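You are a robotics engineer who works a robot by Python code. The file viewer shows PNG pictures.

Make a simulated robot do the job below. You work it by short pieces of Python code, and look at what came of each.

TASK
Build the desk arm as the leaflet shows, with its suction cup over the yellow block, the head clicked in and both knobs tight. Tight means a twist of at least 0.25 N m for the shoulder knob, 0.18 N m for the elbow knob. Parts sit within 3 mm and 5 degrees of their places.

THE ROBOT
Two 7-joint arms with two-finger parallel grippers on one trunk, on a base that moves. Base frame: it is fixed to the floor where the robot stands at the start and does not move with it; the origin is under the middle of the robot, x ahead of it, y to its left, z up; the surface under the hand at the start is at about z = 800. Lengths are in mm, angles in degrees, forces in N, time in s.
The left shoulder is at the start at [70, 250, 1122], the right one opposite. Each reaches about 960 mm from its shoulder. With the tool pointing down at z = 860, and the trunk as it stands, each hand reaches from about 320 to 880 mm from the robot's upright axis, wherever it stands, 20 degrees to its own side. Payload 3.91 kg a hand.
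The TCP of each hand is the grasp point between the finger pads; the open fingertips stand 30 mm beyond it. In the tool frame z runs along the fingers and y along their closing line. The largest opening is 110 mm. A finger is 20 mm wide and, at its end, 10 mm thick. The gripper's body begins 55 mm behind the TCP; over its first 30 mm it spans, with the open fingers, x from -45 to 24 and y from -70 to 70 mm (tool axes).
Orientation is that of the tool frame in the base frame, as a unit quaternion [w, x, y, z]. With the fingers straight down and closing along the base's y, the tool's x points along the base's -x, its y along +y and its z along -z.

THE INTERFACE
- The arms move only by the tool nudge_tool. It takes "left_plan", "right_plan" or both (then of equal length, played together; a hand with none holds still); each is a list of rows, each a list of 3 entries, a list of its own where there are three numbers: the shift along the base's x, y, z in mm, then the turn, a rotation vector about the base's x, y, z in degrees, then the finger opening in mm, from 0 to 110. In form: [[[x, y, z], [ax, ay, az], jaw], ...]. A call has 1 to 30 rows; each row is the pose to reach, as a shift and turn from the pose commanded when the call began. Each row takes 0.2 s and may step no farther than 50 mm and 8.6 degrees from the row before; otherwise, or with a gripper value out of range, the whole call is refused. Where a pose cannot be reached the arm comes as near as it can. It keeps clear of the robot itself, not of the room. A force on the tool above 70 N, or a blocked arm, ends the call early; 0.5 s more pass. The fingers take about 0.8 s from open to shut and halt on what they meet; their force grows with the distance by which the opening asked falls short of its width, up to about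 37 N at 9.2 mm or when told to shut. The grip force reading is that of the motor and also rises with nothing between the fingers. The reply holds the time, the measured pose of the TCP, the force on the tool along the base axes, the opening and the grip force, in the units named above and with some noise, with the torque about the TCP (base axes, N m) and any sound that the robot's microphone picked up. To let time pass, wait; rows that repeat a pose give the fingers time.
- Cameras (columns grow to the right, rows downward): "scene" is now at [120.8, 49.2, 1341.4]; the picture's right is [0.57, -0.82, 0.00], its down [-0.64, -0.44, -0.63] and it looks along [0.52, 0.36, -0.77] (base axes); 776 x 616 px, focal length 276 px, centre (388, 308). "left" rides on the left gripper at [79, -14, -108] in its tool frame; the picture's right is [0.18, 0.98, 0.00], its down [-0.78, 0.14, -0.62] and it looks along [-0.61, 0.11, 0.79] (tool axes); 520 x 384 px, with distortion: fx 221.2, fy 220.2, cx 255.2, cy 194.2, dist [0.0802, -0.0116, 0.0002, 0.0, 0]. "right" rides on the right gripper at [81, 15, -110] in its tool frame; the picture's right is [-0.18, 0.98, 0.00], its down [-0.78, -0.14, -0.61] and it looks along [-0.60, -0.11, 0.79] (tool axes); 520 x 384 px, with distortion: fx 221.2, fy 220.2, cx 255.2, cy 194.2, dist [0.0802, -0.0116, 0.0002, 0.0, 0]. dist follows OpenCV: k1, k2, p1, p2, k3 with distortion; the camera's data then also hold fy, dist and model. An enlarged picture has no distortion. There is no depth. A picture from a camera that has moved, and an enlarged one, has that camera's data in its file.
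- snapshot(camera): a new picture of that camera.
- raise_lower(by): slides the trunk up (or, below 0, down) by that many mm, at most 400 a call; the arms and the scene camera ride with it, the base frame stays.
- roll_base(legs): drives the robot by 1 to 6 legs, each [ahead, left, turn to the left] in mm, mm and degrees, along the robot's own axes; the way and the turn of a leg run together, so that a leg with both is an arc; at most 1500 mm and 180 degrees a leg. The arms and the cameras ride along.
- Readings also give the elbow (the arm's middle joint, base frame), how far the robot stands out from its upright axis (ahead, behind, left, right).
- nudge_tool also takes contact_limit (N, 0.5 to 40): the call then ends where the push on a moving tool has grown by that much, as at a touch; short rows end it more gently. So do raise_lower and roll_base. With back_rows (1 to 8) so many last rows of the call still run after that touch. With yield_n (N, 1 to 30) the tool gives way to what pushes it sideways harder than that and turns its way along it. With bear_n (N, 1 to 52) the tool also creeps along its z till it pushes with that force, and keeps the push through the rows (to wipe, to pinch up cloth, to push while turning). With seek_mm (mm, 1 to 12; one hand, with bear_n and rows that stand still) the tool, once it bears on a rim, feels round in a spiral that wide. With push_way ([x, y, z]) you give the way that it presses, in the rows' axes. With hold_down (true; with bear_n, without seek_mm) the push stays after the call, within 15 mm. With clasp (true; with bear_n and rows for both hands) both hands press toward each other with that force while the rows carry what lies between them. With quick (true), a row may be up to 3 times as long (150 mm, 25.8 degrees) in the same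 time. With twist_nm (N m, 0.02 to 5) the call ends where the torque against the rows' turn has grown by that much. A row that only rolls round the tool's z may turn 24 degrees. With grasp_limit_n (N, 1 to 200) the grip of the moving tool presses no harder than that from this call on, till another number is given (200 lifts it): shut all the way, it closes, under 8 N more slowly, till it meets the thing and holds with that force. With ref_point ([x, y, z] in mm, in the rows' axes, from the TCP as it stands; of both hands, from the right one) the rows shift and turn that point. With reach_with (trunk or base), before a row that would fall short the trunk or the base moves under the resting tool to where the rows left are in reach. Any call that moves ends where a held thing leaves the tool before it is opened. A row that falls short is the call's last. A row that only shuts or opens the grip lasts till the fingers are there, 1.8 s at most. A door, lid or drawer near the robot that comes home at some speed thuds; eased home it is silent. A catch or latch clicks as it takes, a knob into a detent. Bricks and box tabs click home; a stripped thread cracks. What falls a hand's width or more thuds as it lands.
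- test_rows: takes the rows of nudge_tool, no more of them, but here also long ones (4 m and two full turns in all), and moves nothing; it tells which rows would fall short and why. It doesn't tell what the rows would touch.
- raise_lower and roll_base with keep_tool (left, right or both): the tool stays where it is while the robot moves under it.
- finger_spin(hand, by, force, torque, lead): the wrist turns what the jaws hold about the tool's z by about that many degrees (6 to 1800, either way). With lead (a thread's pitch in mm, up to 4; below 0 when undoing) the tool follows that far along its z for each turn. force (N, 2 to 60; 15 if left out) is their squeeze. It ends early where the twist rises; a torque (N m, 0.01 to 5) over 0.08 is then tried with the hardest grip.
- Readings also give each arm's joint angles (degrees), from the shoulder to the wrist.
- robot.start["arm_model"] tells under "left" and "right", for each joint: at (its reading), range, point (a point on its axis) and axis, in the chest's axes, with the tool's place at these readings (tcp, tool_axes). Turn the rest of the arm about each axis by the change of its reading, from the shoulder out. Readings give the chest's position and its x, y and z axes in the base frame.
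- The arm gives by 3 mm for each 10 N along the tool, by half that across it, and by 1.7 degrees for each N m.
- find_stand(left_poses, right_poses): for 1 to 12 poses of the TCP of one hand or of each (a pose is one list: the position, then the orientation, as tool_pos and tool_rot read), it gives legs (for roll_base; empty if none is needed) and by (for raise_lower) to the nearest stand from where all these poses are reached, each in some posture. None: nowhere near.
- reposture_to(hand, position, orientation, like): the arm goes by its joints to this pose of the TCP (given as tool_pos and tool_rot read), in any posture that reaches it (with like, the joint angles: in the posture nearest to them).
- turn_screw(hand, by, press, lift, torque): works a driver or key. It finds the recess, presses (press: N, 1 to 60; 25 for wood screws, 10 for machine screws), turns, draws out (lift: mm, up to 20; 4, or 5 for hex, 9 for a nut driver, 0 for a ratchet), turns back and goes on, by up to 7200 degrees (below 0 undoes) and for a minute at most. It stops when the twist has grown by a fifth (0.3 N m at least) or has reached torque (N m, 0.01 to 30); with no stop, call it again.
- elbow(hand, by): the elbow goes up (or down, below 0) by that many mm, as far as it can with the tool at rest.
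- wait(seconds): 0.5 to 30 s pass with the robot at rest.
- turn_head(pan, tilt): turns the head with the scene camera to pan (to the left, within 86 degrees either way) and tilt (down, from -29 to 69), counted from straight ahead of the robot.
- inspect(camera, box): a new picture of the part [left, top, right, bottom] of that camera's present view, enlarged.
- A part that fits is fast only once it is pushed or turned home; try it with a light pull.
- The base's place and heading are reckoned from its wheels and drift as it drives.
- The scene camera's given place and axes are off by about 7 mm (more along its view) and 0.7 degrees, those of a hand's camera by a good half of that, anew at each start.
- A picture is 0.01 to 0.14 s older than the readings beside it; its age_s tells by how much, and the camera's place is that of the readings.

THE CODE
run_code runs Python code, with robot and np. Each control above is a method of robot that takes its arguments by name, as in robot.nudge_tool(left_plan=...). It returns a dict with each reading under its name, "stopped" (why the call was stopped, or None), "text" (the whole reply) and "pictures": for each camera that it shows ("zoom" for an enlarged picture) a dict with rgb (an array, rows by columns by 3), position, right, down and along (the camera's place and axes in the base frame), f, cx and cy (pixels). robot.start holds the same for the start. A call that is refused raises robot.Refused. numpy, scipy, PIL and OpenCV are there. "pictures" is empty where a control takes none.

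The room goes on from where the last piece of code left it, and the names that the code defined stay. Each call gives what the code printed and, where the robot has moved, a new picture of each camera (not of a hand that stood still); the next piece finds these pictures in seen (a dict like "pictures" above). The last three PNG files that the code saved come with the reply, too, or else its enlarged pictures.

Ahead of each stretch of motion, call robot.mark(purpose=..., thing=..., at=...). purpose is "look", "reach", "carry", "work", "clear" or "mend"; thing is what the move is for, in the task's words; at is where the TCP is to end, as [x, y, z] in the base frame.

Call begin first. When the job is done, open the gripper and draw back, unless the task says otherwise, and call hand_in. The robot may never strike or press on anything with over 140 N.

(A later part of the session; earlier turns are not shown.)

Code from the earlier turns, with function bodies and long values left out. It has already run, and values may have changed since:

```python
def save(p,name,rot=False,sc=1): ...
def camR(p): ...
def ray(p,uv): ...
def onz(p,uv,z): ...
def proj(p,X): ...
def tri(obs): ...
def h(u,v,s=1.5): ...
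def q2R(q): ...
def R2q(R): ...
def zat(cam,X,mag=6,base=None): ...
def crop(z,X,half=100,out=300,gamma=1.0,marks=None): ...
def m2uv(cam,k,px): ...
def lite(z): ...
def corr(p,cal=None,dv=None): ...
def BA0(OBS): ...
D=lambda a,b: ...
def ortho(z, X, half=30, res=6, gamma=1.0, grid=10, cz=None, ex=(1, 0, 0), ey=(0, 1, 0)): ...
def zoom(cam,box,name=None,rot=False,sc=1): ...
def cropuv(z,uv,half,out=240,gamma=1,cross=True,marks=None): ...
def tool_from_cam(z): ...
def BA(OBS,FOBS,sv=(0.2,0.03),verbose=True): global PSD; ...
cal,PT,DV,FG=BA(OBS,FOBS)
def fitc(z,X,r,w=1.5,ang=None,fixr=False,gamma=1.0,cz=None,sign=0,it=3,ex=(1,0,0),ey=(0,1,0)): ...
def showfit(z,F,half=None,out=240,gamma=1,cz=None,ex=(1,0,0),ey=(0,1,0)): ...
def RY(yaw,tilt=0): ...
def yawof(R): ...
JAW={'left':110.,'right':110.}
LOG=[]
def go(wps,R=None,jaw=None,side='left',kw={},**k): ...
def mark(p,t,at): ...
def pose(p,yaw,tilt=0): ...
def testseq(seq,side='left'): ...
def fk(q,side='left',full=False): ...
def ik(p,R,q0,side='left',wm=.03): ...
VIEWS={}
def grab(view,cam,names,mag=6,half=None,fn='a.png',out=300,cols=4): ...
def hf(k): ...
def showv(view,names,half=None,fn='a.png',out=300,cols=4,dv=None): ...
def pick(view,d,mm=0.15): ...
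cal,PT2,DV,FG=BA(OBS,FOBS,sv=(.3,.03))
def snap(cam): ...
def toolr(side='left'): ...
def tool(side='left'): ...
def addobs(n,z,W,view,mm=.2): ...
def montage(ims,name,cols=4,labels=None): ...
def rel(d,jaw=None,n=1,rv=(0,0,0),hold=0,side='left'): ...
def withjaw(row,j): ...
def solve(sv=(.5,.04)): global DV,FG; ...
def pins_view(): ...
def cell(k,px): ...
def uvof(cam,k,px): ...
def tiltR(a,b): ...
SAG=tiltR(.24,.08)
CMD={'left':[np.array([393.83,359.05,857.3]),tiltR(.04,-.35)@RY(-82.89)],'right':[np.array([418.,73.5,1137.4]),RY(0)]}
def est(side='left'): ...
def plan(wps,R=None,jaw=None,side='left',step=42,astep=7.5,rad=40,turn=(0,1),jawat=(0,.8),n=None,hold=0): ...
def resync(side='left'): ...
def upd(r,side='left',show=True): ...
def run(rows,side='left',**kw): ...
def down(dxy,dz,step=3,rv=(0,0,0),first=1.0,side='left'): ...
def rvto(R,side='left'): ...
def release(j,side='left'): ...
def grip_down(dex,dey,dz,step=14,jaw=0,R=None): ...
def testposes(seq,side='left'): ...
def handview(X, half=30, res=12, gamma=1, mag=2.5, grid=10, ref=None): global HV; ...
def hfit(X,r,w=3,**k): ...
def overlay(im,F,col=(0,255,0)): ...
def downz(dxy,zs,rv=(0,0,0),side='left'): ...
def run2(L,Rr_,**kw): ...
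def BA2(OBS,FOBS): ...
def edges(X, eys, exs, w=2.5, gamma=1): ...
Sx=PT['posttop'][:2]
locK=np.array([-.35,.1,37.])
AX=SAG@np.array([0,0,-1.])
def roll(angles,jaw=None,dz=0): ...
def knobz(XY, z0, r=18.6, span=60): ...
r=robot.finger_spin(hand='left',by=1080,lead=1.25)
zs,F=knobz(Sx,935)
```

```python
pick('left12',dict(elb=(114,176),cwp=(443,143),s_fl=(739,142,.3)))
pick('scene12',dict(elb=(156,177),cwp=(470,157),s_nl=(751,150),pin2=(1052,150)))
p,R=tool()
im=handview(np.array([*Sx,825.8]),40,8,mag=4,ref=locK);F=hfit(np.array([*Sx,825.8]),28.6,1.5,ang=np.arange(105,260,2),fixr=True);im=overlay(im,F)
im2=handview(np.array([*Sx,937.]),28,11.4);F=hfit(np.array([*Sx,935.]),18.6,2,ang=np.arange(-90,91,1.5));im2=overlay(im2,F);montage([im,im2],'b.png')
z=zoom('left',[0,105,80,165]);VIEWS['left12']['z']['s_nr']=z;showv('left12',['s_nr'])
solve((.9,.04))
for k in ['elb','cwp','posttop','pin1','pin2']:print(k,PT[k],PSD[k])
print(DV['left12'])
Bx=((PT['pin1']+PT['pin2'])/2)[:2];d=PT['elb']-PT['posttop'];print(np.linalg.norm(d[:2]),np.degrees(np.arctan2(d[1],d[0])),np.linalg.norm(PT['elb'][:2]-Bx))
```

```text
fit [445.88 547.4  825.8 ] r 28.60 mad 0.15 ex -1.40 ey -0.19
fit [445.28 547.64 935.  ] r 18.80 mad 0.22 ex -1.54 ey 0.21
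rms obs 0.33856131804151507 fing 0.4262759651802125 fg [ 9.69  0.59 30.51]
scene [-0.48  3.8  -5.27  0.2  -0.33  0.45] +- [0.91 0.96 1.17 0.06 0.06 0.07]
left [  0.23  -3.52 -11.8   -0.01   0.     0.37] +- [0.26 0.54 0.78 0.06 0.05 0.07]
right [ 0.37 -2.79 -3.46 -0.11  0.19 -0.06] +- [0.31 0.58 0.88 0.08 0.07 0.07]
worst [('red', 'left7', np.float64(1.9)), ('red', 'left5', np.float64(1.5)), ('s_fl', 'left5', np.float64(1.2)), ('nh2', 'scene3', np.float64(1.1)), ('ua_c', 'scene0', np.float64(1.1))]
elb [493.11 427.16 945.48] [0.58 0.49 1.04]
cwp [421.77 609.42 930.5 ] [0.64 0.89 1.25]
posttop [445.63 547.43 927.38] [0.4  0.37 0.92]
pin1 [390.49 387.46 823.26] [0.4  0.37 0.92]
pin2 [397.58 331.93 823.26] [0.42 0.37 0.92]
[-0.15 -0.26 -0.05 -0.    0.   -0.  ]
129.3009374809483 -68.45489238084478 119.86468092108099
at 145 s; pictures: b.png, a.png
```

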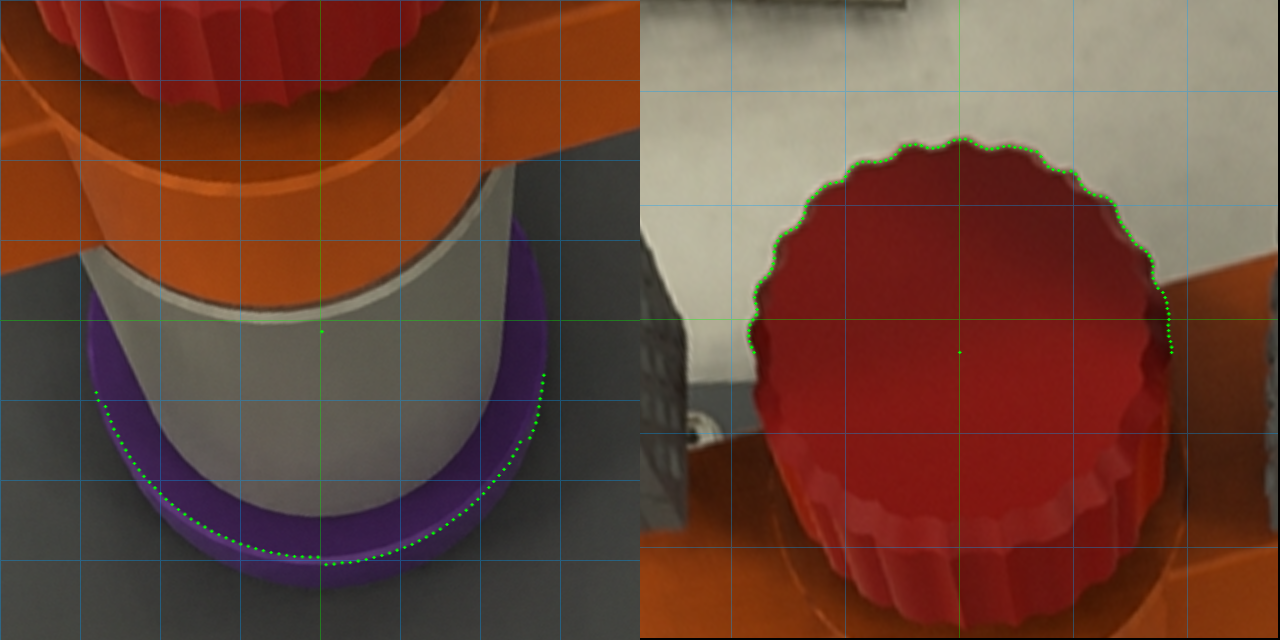

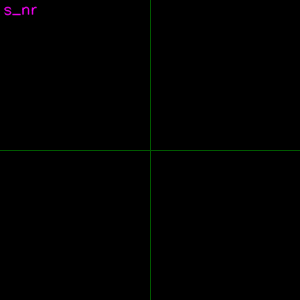

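```python
wt=PT['weight'].copy();print(wt,PT['head']);g=np.array([wt[0],wt[1],836.]);c=CMD['left'][0];JAW['left']=56.
rows=plan([c+[0,0,65],[435,330,1010],g+[0,20,150],g+[0,0,32]],RY(35),52,rad=[30,50,60],turn=(.15,.8))
t=robot.test_rows(left_plan=rows)['text'];print(t)
if t.startswith('every'):
    mark('reach','brass counterweight',g)
    run(rows)
    im=handview(wt,28,14);F=hfit(wt,16.8,3,ang=np.arange(-100,101,2));im=overlay(im,F);F2=hfit(F['X'],4.4,1,sign=1);montage([overlay(im,F2)],'a.png')
    save(zat('scene',g+[20,-30,50],mag=3),'b.png')
```

```text
[432.65  69.39 820.9 ] [506.23  -8.49 904.45]
every row is in reach
t 149.9 stop: None | cam [432.17  71.41 868.13] read [431.6, 71.4, 868.4] cmd [432.65  69.39 868.  ] yaw 35.02 lean [0.32 0.11] 
   F [-0.7, -0.5, 0.3] M [0.03, 0.0, -0.02] w 52.6 g 0.1 q [77.8, 31.4, -87.5, 122.9, 78.6, -92.4, 126.0] {}
fit [432.23  68.66 820.9 ] r 16.82 mad 0.01 ex -1.67 ey -2.25
fit [432.06  68.54 820.9 ] r 4.46 mad 0.08 ex -1.88 ey -2.25
at 150 s; pictures: scene, left, a.png, b.png
```

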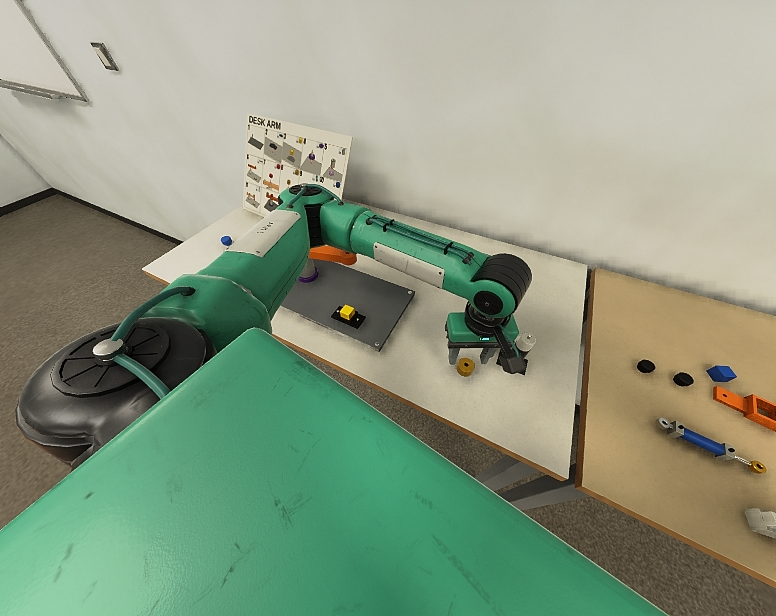

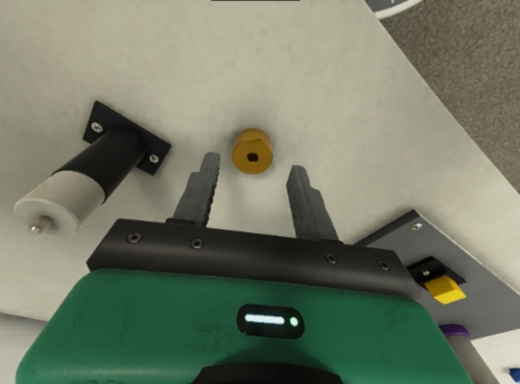

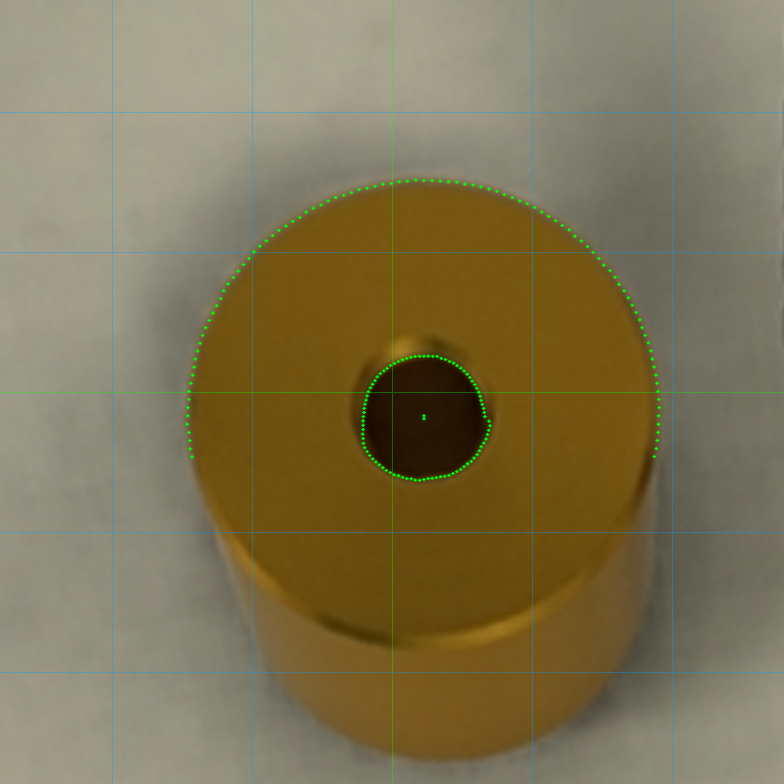

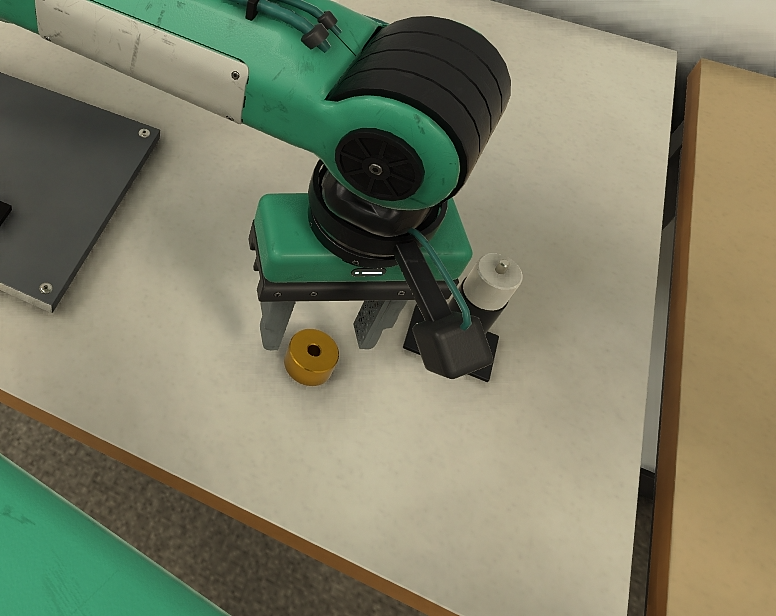

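```python
HVs=dict(HV)
grab('left13','left',['head','hs1','hs2','weight','s_nr'],mag=5,fn='c.png',cols=5)
ZH=zat('left',PT['head']-[0,0,25],mag=3);save(ZH,'b.png',rot=True,sc=2)
HV=HVs
grip_down(-1.3,-2.2,32)
im=handview(wt,28,14);F=hfit(wt,16.8,2,ang=np.arange(-65,66,1.5));im=overlay(im,F);F2=hfit(F['X'],4.4,1,sign=1);montage([overlay(im,F2)],'a.png')
p,R=tool();locW=R.T@(F['X']-p);print(locW)
```

```text
t 151.6 stop: None | cam [432.15  66.99 836.01] read [431.9, 67.6, 836.0] cmd [432.84  66.85 836.  ] yaw 34.97 lean [0.29 0.13] 
   F [-0.8, -0.7, 0.8] M [-0.05, -0.01, -0.01] w 33.3 g 36.9 q [74.9, 30.9, -89.7, 121.4, 74.6, -90.6, 125.4] {'left_mean force': [-0.04, 0.12, 0.26], 'right_mean force': [-0.02, 0.19, 0.28]}
fit [432.57  67.13 820.9 ] r 16.88 mad 0.03 ex 0.29 ey -0.10
fit [432.48  67.01 820.9 ] r 4.42 mad 0.06 ex 0.15 ey -0.15
[-0.34 -0.11 15.12]
at 152 s; pictures: scene, left, c.png, b.png, a.png
```

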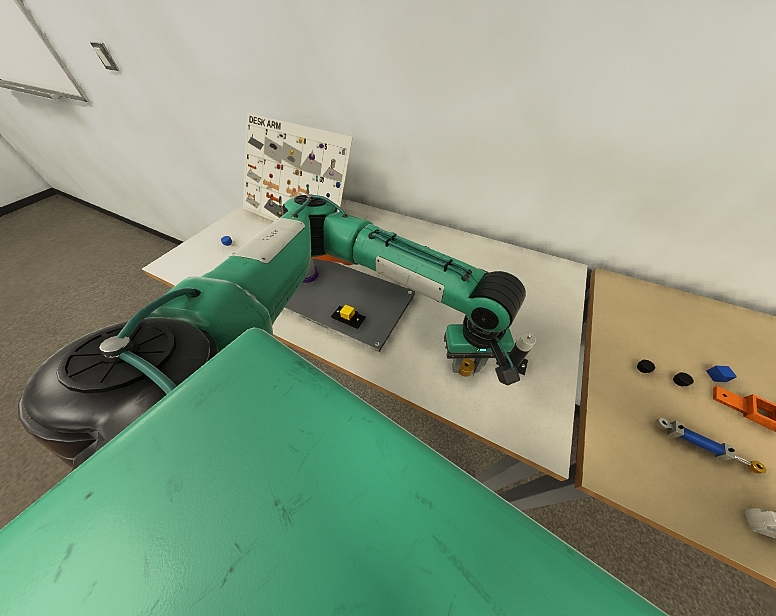

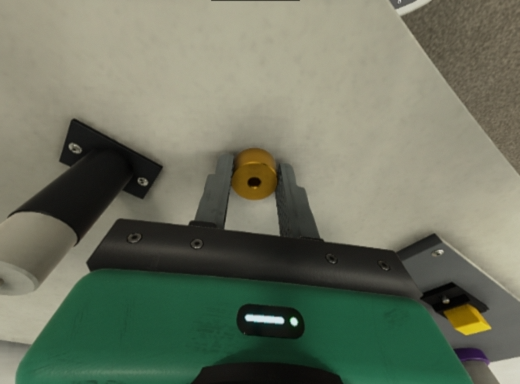

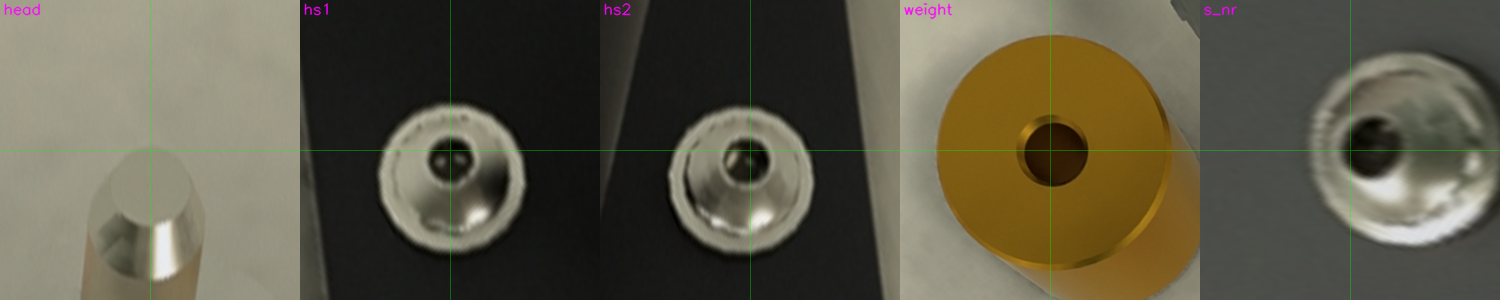

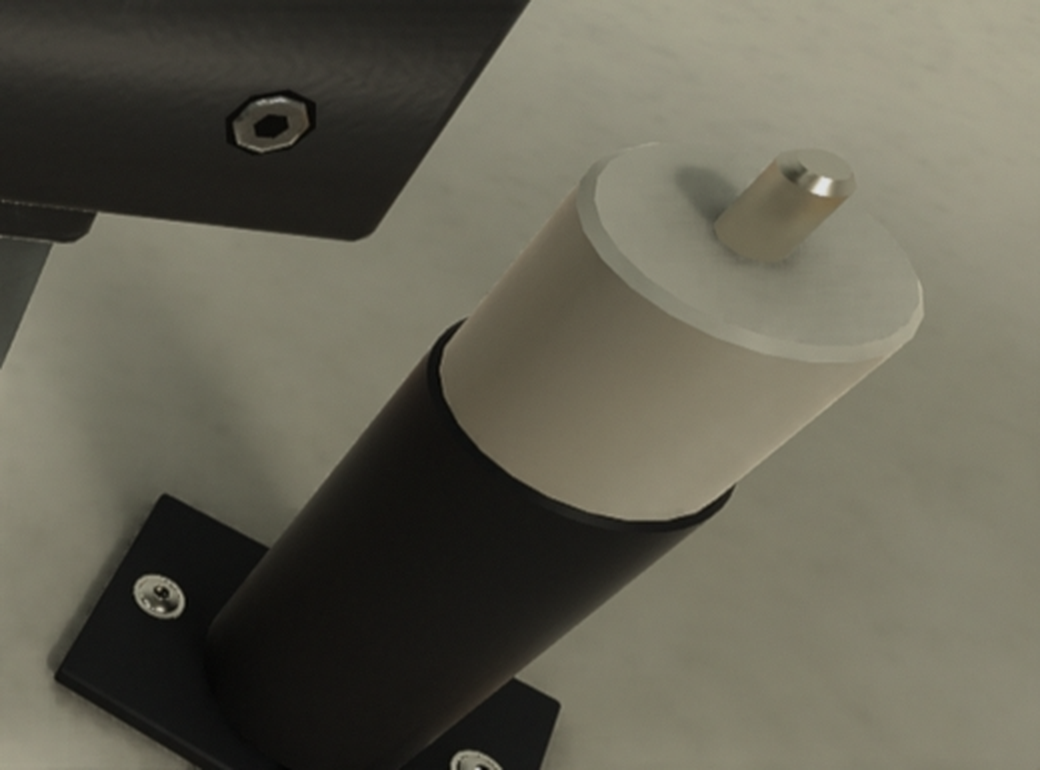

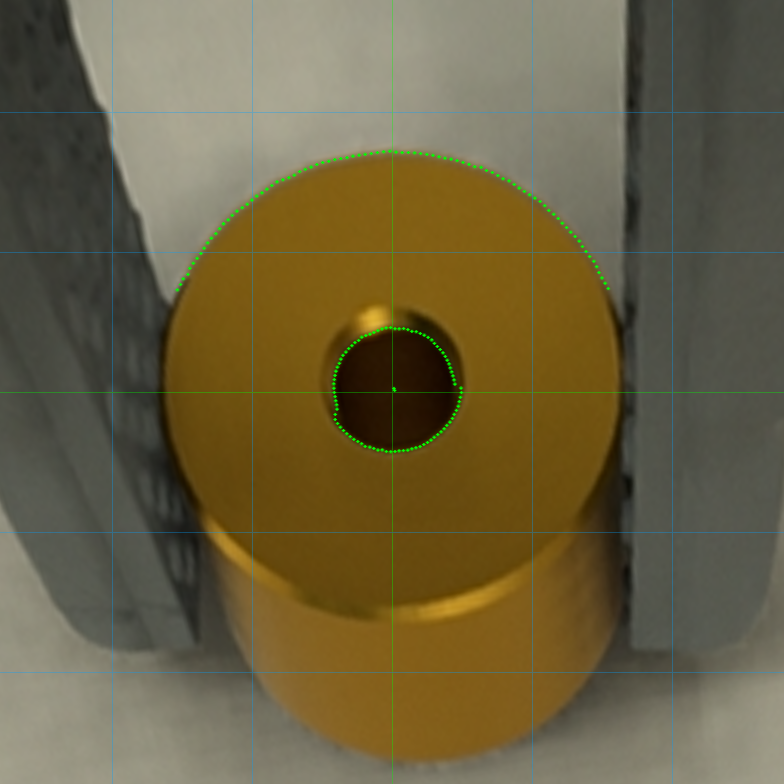

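```python
pick('left13',dict(head=(152,186),hs1=(451,160),hs2=(746,161),weight=(1052,149,.3),s_nr=(1372,147,.3)))
c=CMD['left'][0];Rw=RY(-45);locW=np.array([-.6,-.1,36.]);cw=PT['cwp'].copy();tp=cw+[0,0,6]-Rw@locW
mark('carry','brass counterweight onto the tail pin',tp-[0,0,22])
go([c+[0,0,120],[415,380,1015],[tp[0],tp[1],1015],tp],Rw,rad=[50,50,35],turn=(.2,.9))
p,R=tool();Xc=np.array([*cw[:2],913.6])
im=handview(Xc,28,14,mag=3,ref=locW,grid=5);F=hfit(Xc,17.6,2.5,ang=np.arange(100,260,2));montage([overlay(im,F)],'a.png')
zs,F3=knobz(cw[:2],p[2]-15.5,16.8);save(zs,'b.png')
grab('left14','left',['s_nl','s_fl','pin1','elb'],mag=5,fn='c.png')
```

```text
t 157.0 stop: None | cam [419.81 609.66 971.51] read [419.8, 611.4, 971.4] cmd [421.42 609.92 972.5 ] yaw -44.58 lean [0.11 0.02] 
   F [0.6, -0.4, -1.9] M [-0.01, 0.01, -0.03] w 33.3 g 37.0 q [77.4, 95.9, -72.0, 104.9, 92.5, -94.6, -35.4] {}
fit [422.84 607.29 913.6 ] r 18.00 mad 0.11 ex 3.18 ey 0.48
knob rim z 956.27 side 1.90 mad 0.32
at 157 s; pictures: scene, left, a.png, b.png, c.png
```

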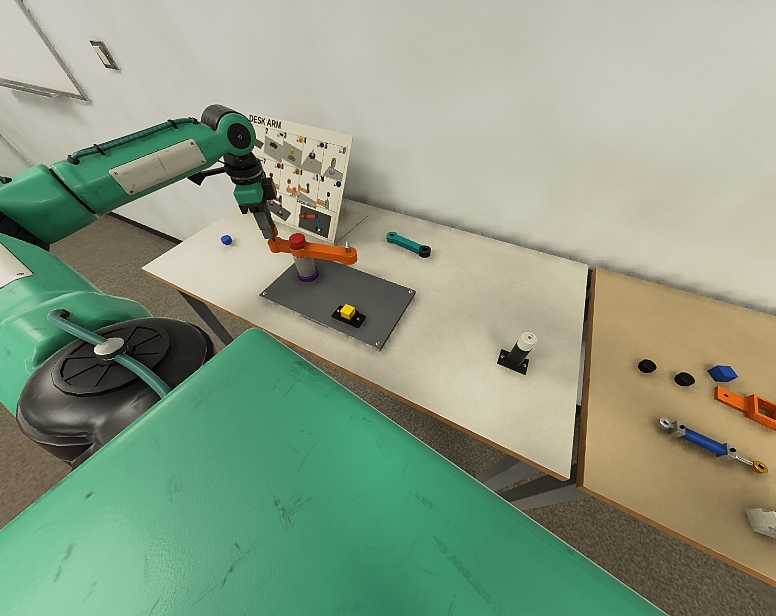

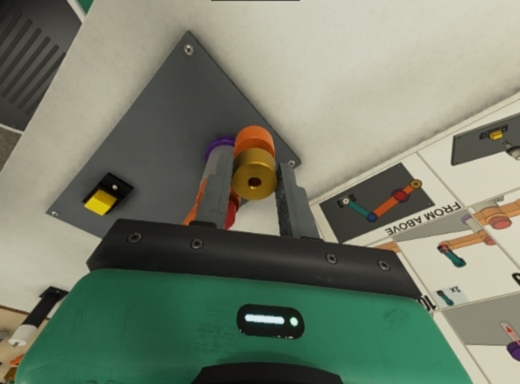

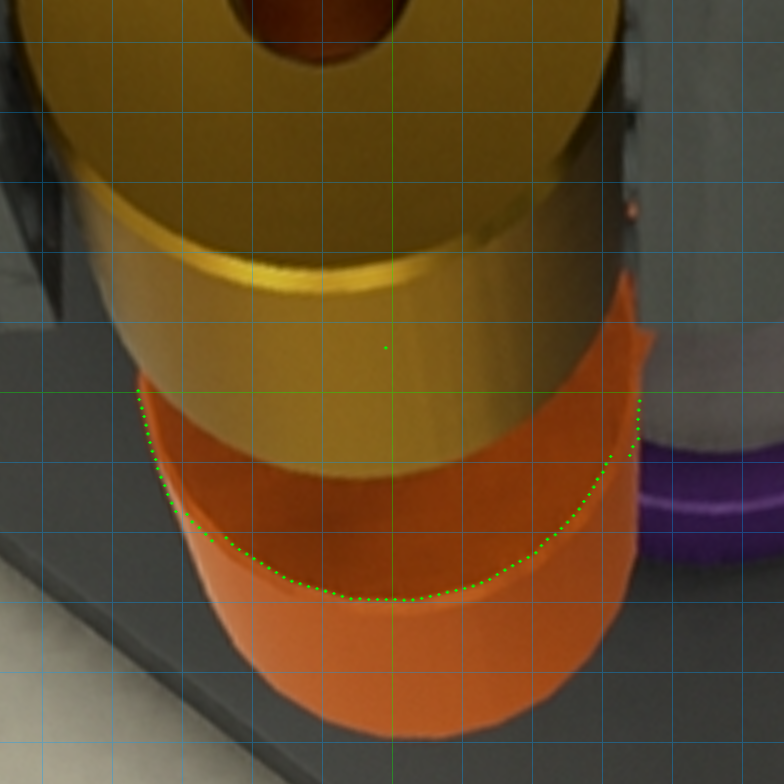

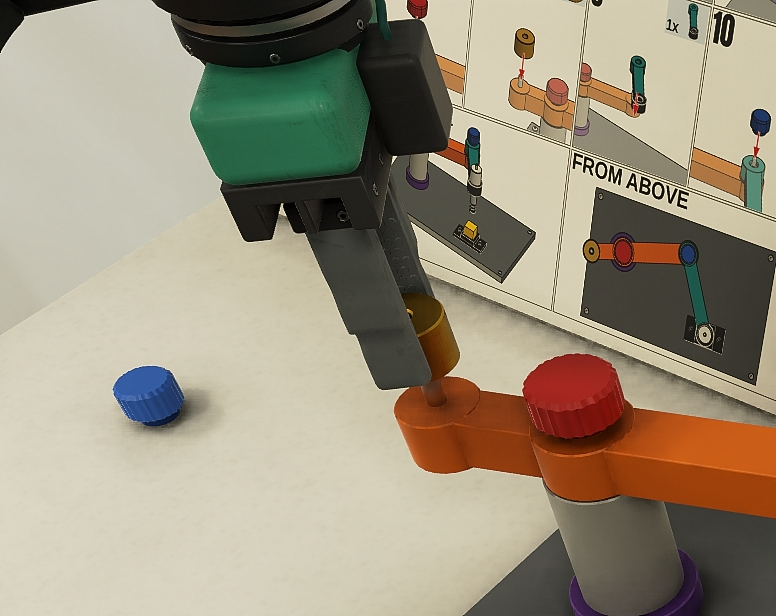

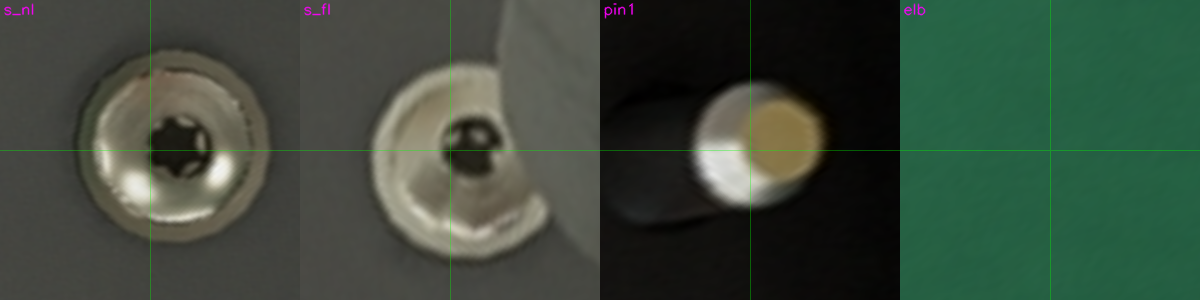

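```python
pick('left14',dict(s_nl=(180,147),s_fl=(472,146),pin1=(783,140)))
d=HV['ex']*2.2+HV['ey']*.4
r=run(downz(d,[1,3,5,7,9.5,12.5,15.5,18,20,22,24,26,28],rv=rvto(Rw)),contact_limit=6)
p,R=tool()
im=handview(Xc,28,14,mag=3,ref=locW,grid=5);montage([im],'a.png')
zs,F3=knobz(cw[:2],p[2]-15.5,16.8);save(zs,'b.png')
```

```text
t 158.7 stop: stopped in row 6 (left hand): the force on the tool changed by as much as was asked; the commanded pose now lies on the row's line, as far along as the tool got | cam [422.08 608.4  968.47] read [423.7, 608.6, 968.2] cmd [423.27 608.66 944.5 ] yaw -45.20 lean [0.1  0.05] 
   F [-0.1, 0.0, 0.9] M [-0.02, -0.05, 0.03] w 33.3 g 37.0 q [76.8, 95.4, -72.0, 104.8, 92.4, -94.2, -35.6] {'stopped in row 6 (left hand)': "the force on the tool changed by as much as was asked; the commanded pose now lies on the row's line, as far along as the tool got"}
knob rim z 953.34 side -0.25 mad 0.56
at 159 s; pictures: scene, left, a.png, b.png
```

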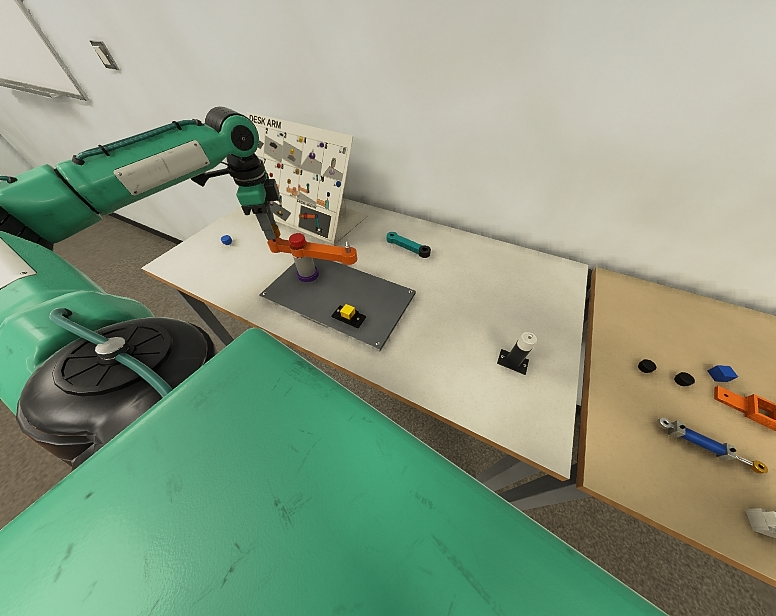

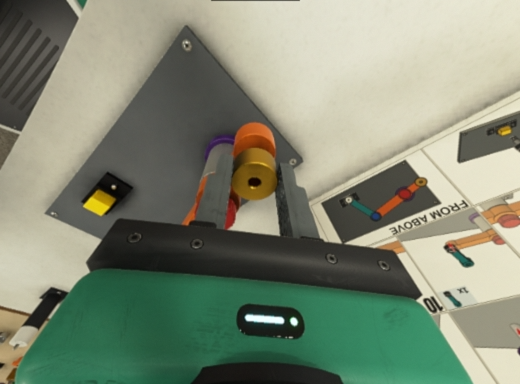

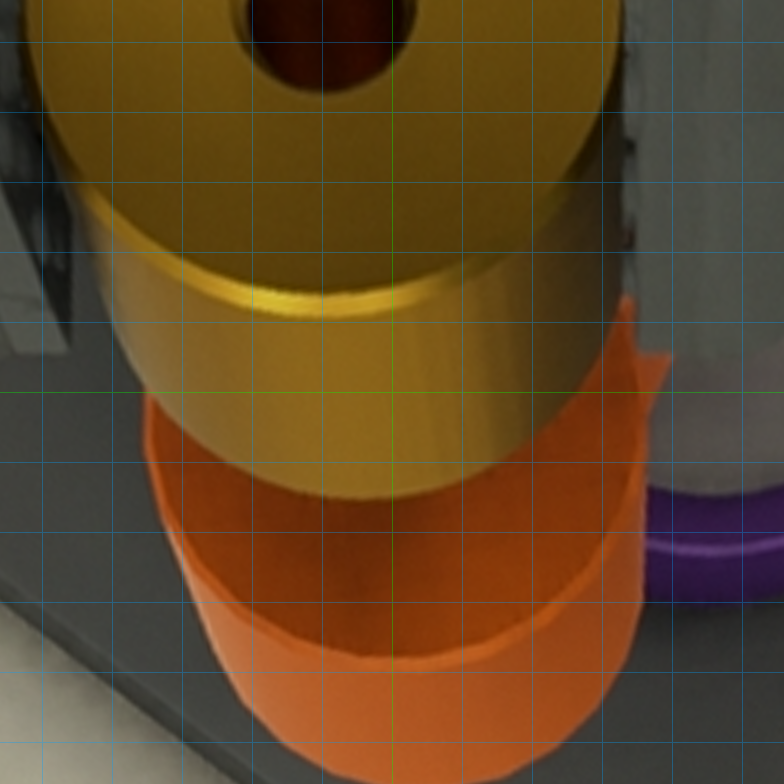

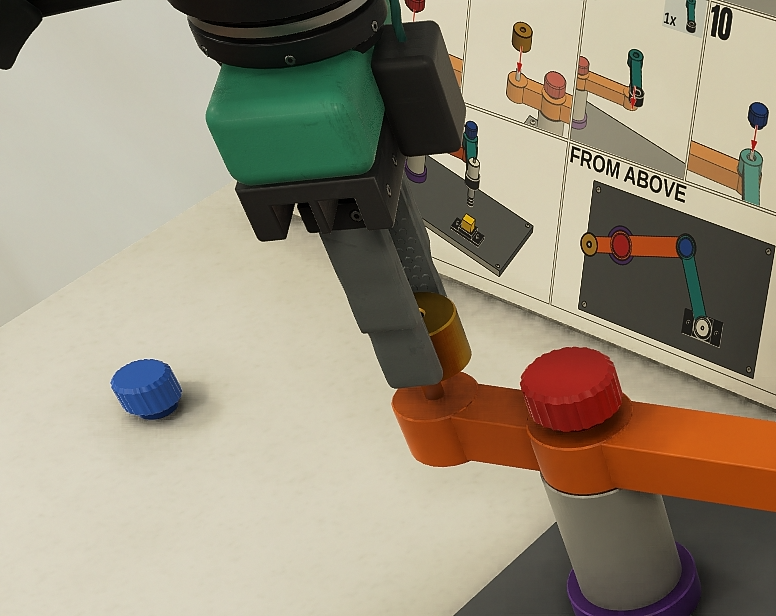

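```python
F=hfit(Xc,17.6,2.5,ang=np.arange(125,235,2),fixr=True)
grab('left15','left',['s_nl','s_fl','pin1'],mag=5,fn='c.png')
def sideview(X,half=30,res=12,cam='scene',gamma=1,grid=5,mag=6):
    # view on the upright plane through X that faces the camera
    z=zat(cam,X,mag=mag);o=corr(z)['position'];u=(np.array(X)-o)*[1,1,0];u/=np.linalg.norm(u);l=np.array([-u[1],u[0],0]);print('left is',l)
    return ortho(z,X,half,res,gamma,grid=grid,ex=(0,0,1),ey=l)
montage([sideview([*cw[:2],930],30,14,gamma=.7)],'b.png')
p,R=tool();im=handview(p-[0,0,15.1],28,14,ref=np.array([0,0,15.1]));F=hfit(p-[0,0,15.1],16.8,2,ang=np.arange(-65,66,1.5));montage([overlay(im,F)],'a.png')
F=hfit(p-[0,0,35.2],17,2,ang=np.arange(125,235,1.5),fixr=True)
```

```text
fit [421.41 608.76 913.6 ] r 17.60 mad 0.04 ex -1.34 ey -0.19
left is [-0.88  0.48  0.  ]
fit [422.47 607.95 953.37] r 16.71 mad 0.07 ex 0.58 ey -0.07
fit [422.43 608.05 933.27] r 17.00 mad 0.03 ex 0.49 ey -0.03
at 159 s; pictures: c.png, b.png, a.png
```

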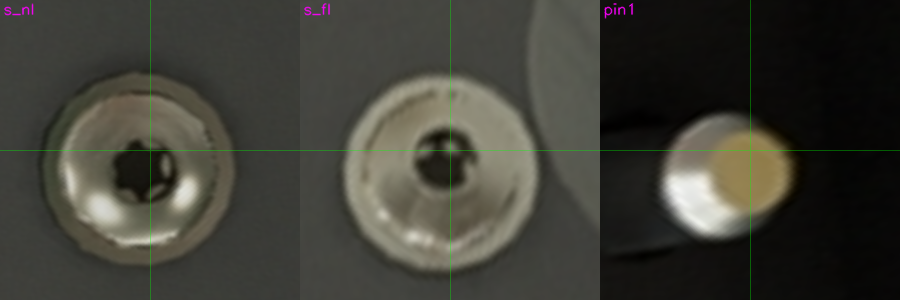

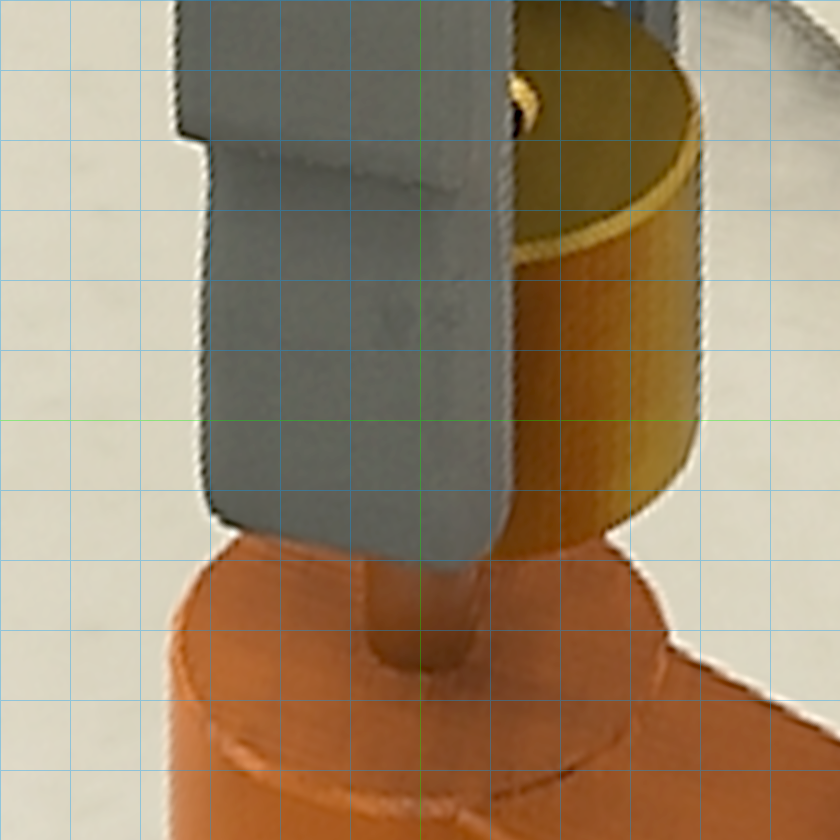

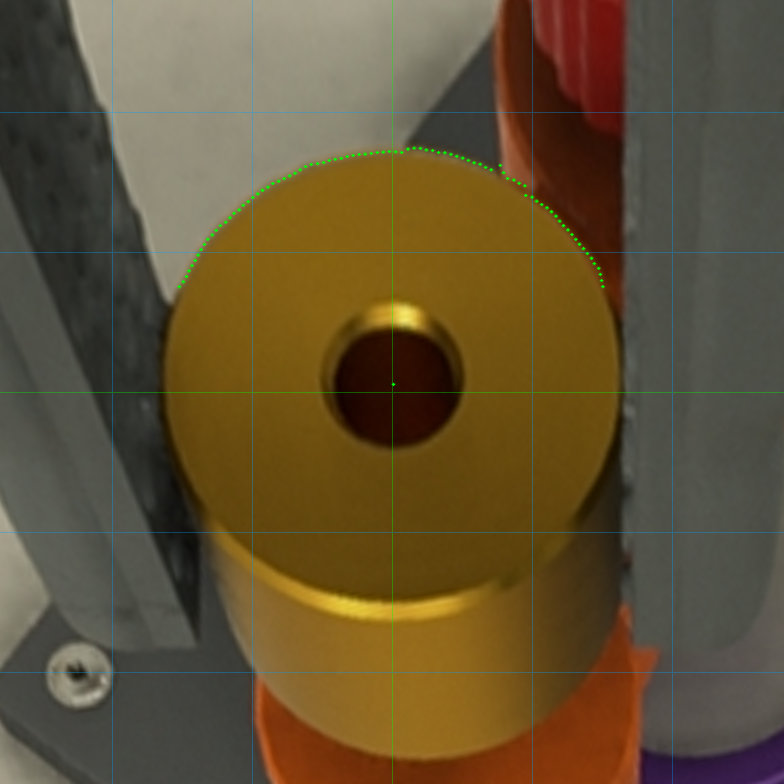

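```python
mark('mend','brass counterweight onto the tail pin',[421.4,609.9,950])
r=run(rel([-1.9,1.7,0],n=2))
p,R=tool();im=handview(Xc,28,14,mag=3,ref=locW,grid=5);F=hfit(Xc,17.6,2.5,ang=np.arange(125,235,2),fixr=True)
grab('left16','left',['s_nl','s_fl','pin1'],mag=5,fn='c.png')
montage([sideview([*cw[:2],930],30,14,gamma=.7)],'b.png')
```

```text
t 159.5 stop: None | cam [421.35 609.8  967.73] read [420.9, 609.8, 967.4] cmd [420.99 610.2  968.34] yaw -45.18 lean [ 0.02 -0.02] 
   F [0.0, 0.0, -2.2] M [0.04, 0.02, -0.01] w 33.3 g 37.0 q [76.8, 95.8, -72.0, 104.9, 92.5, -94.2, -35.8] {}
fit [422.74 608.65 913.6 ] r 17.60 mad 0.04 ex 1.17 ey 0.27
left is [-0.88  0.48  0.  ]
at 160 s; pictures: scene, c.png, b.png
```

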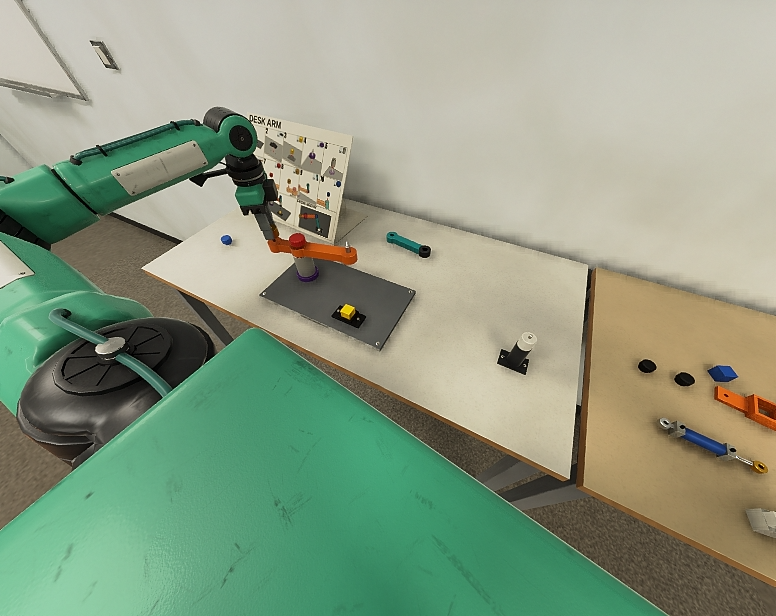

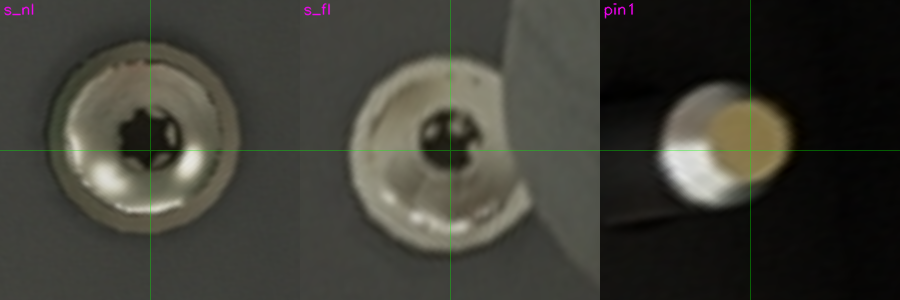

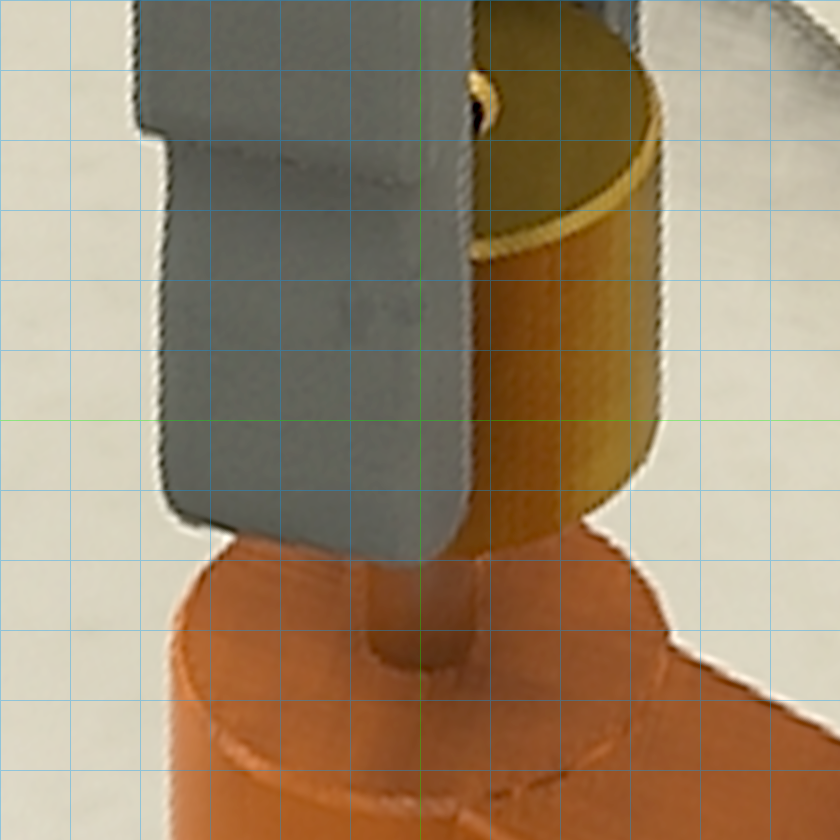

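```python
mark('carry','brass counterweight onto the tail pin',[421.4,609.9,950])
d=HV['ey']*.2
r=run(downz(d,[1.5,3,4.5,6.5,9,12,14.5,16.5,18.5,20.5,22.5,24]),contact_limit=6)
p,R=tool()
montage([sideview([*cw[:2],920],30,14,gamma=.7),handview(Xc,30,14,mag=3,ref=locW,grid=5)],'b.png')
```

```text
t 162.1 stop: stopped in row 11 (left hand): the force on the tool changed by as much as was asked; the commanded pose now lies on the row's line, as far along as the tool got | cam [421.62 610.64 951.42] read [421.2, 610.3, 951.9] cmd [421.13 610.34 944.34] yaw -45.15 lean [-0.06 -0.12] 
   F [-0.2, -0.2, 1.6] M [-0.03, -0.01, -0.02] w 33.1 g 37.1 q [75.3, 95.9, -73.1, 104.9, 92.1, -91.6, -36.0] {'stopped in row 11 (left hand)': "the force on the tool changed by as much as was asked; the commanded pose now lies on the row's line, as far along as the tool got"}
left is [-0.88  0.48  0.  ]
at 162 s; pictures: scene, left, b.png
```

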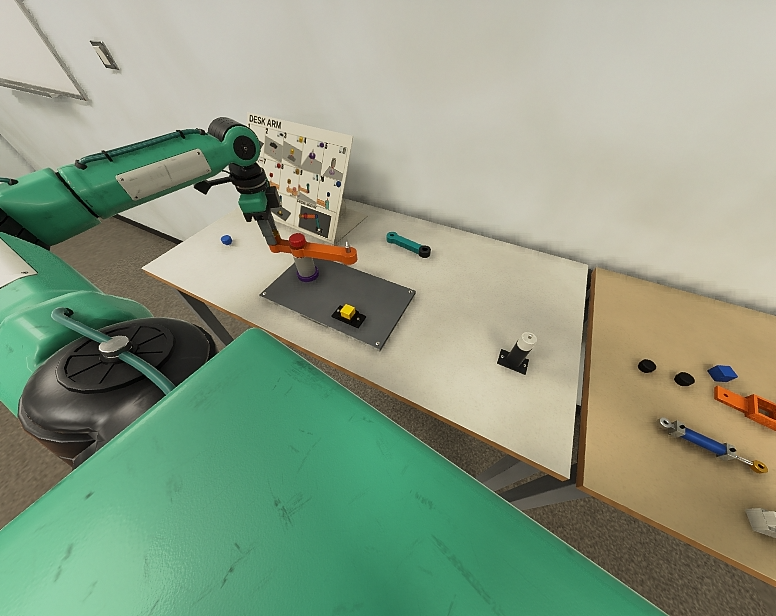

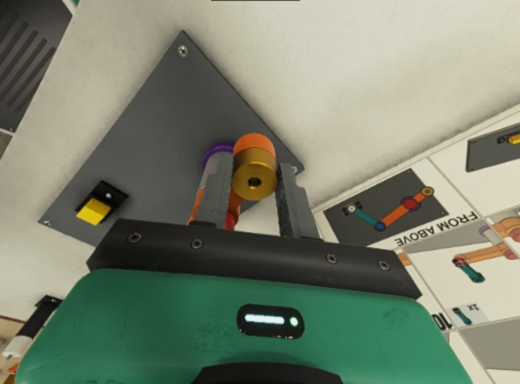

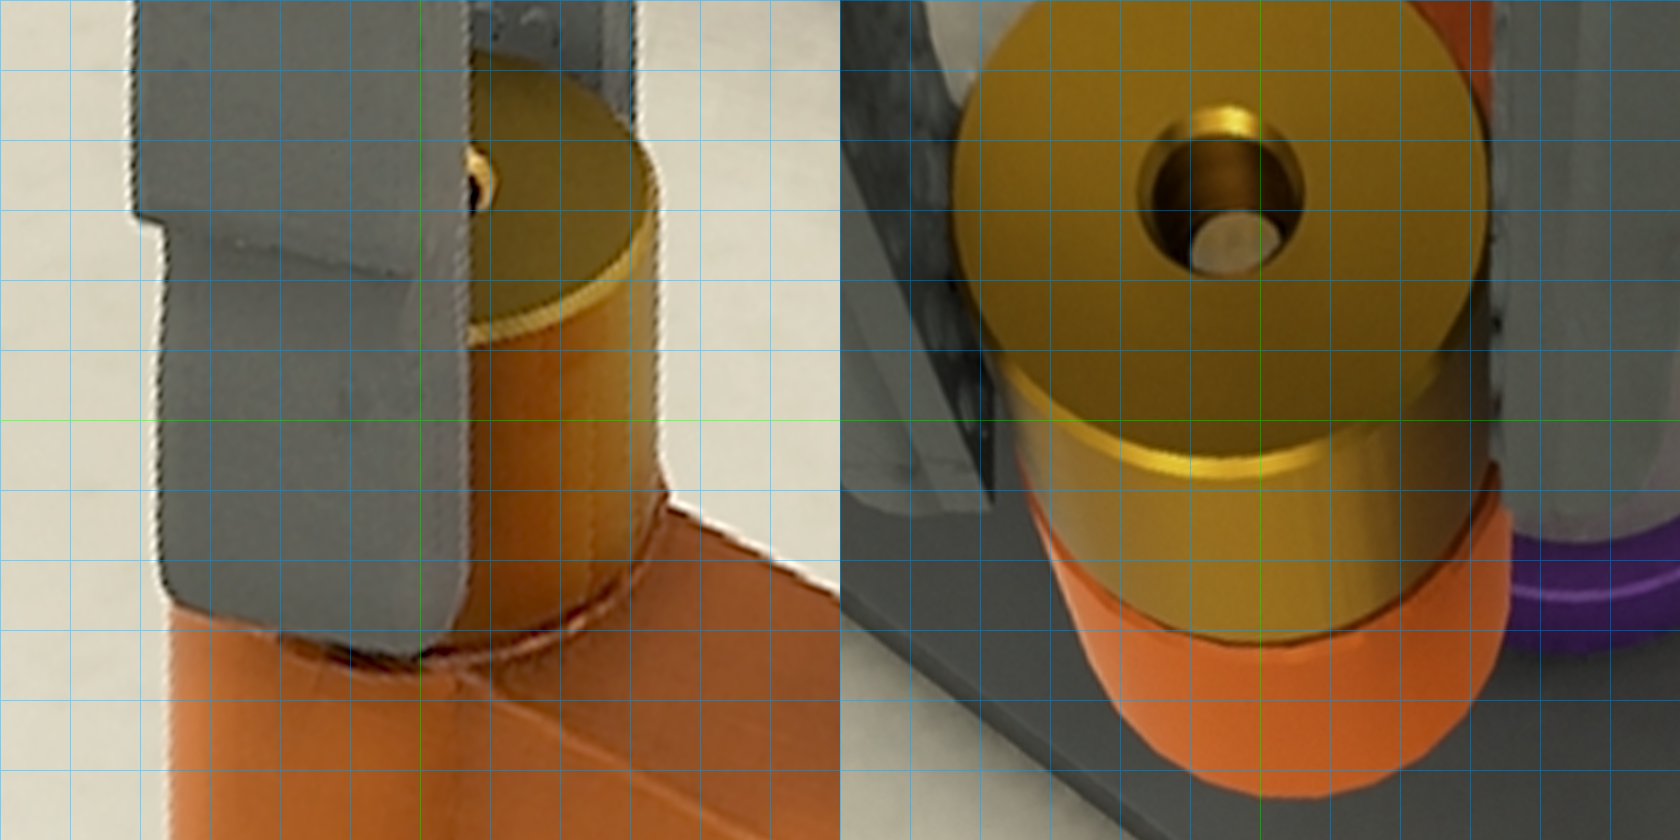

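```python
fe,fh=PT['fa_e'],PT['fa_h'];d=fh-fe;fyaw=np.degrees(np.arctan2(d[1],d[0]));ef=np.array([np.cos(np.radians(fyaw)),np.sin(np.radians(fyaw)),0]);print(fe,fh,fyaw)
g=np.array([fe[0],fe[1],833.3])+ef*45
c=CMD['left'][0]
mark('clear','brass counterweight',c+[0,0,60])
run(release(48))
rows=plan([c+[0,0,70],[g[0]-30,g[1]+10,1015],g+[0,0,90],g+[0,0,32]],RY(fyaw),46,rad=[30,60,30],turn=(.15,.85))
t=robot.test_rows(left_plan=rows)['text'];print(t)
if t.startswith('every'):
    mark('reach','teal forearm',g)
    run(rows)
    im=handview(np.array([*g[:2],818.]),100,4.5,mag=1.5,grid=20,gamma=.6);F=hfit(fe,6.3,3,sign=1,gamma=.7);F2=hfit(fh+F['X']-fe,8.3,2,sign=1,gamma=.5);montage([overlay(overlay(im,F),F2)],'a.png')
    save(zat('scene',[450,520,900],mag=5),'b.png')
```

```text
[718.22 451.83 817.6 ] [714.85 331.97 818.04] -91.61391630804562
t 162.7 stop: None | cam [421.88 610.93 951.19] read [421.5, 610.6, 951.6] cmd [421.41 610.47 951.66] yaw -45.15 lean [-0.13 -0.17] 
   F [0.2, -1.1, 0.4] M [0.02, 0.01, 0.01] w 47.9 g 0.0 q [75.3, 95.9, -73.1, 104.9, 92.1, -91.6, -36.0] {'left_mean force': [-0.08, -0.01, 0.48], 'right_mean force': [0.2, 0.22, 0.22]}
every row is in reach
t 166.8 stop: None | cam [717.64 406.41 864.99] read [716.3, 406.4, 865.0] cmd [716.95 406.84 865.3 ] yaw -91.49 lean [0.11 0.03] 
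   F [0.4, -0.5, 0.4] M [-0.03, -0.01, 0.0] w 45.0 g 0.0 q [74.8, 44.7, -72.1, 67.1, 77.3, -91.9, -71.0] {}
fit [719.04 451.83 817.6 ] r 6.22 mad 0.05 ex -45.43 ey 0.17
fit [715.64 332.58 818.04] r 8.04 mad 0.10 ex 73.87 ey -0.13
at 167 s; pictures: scene, left, a.png, b.png
```

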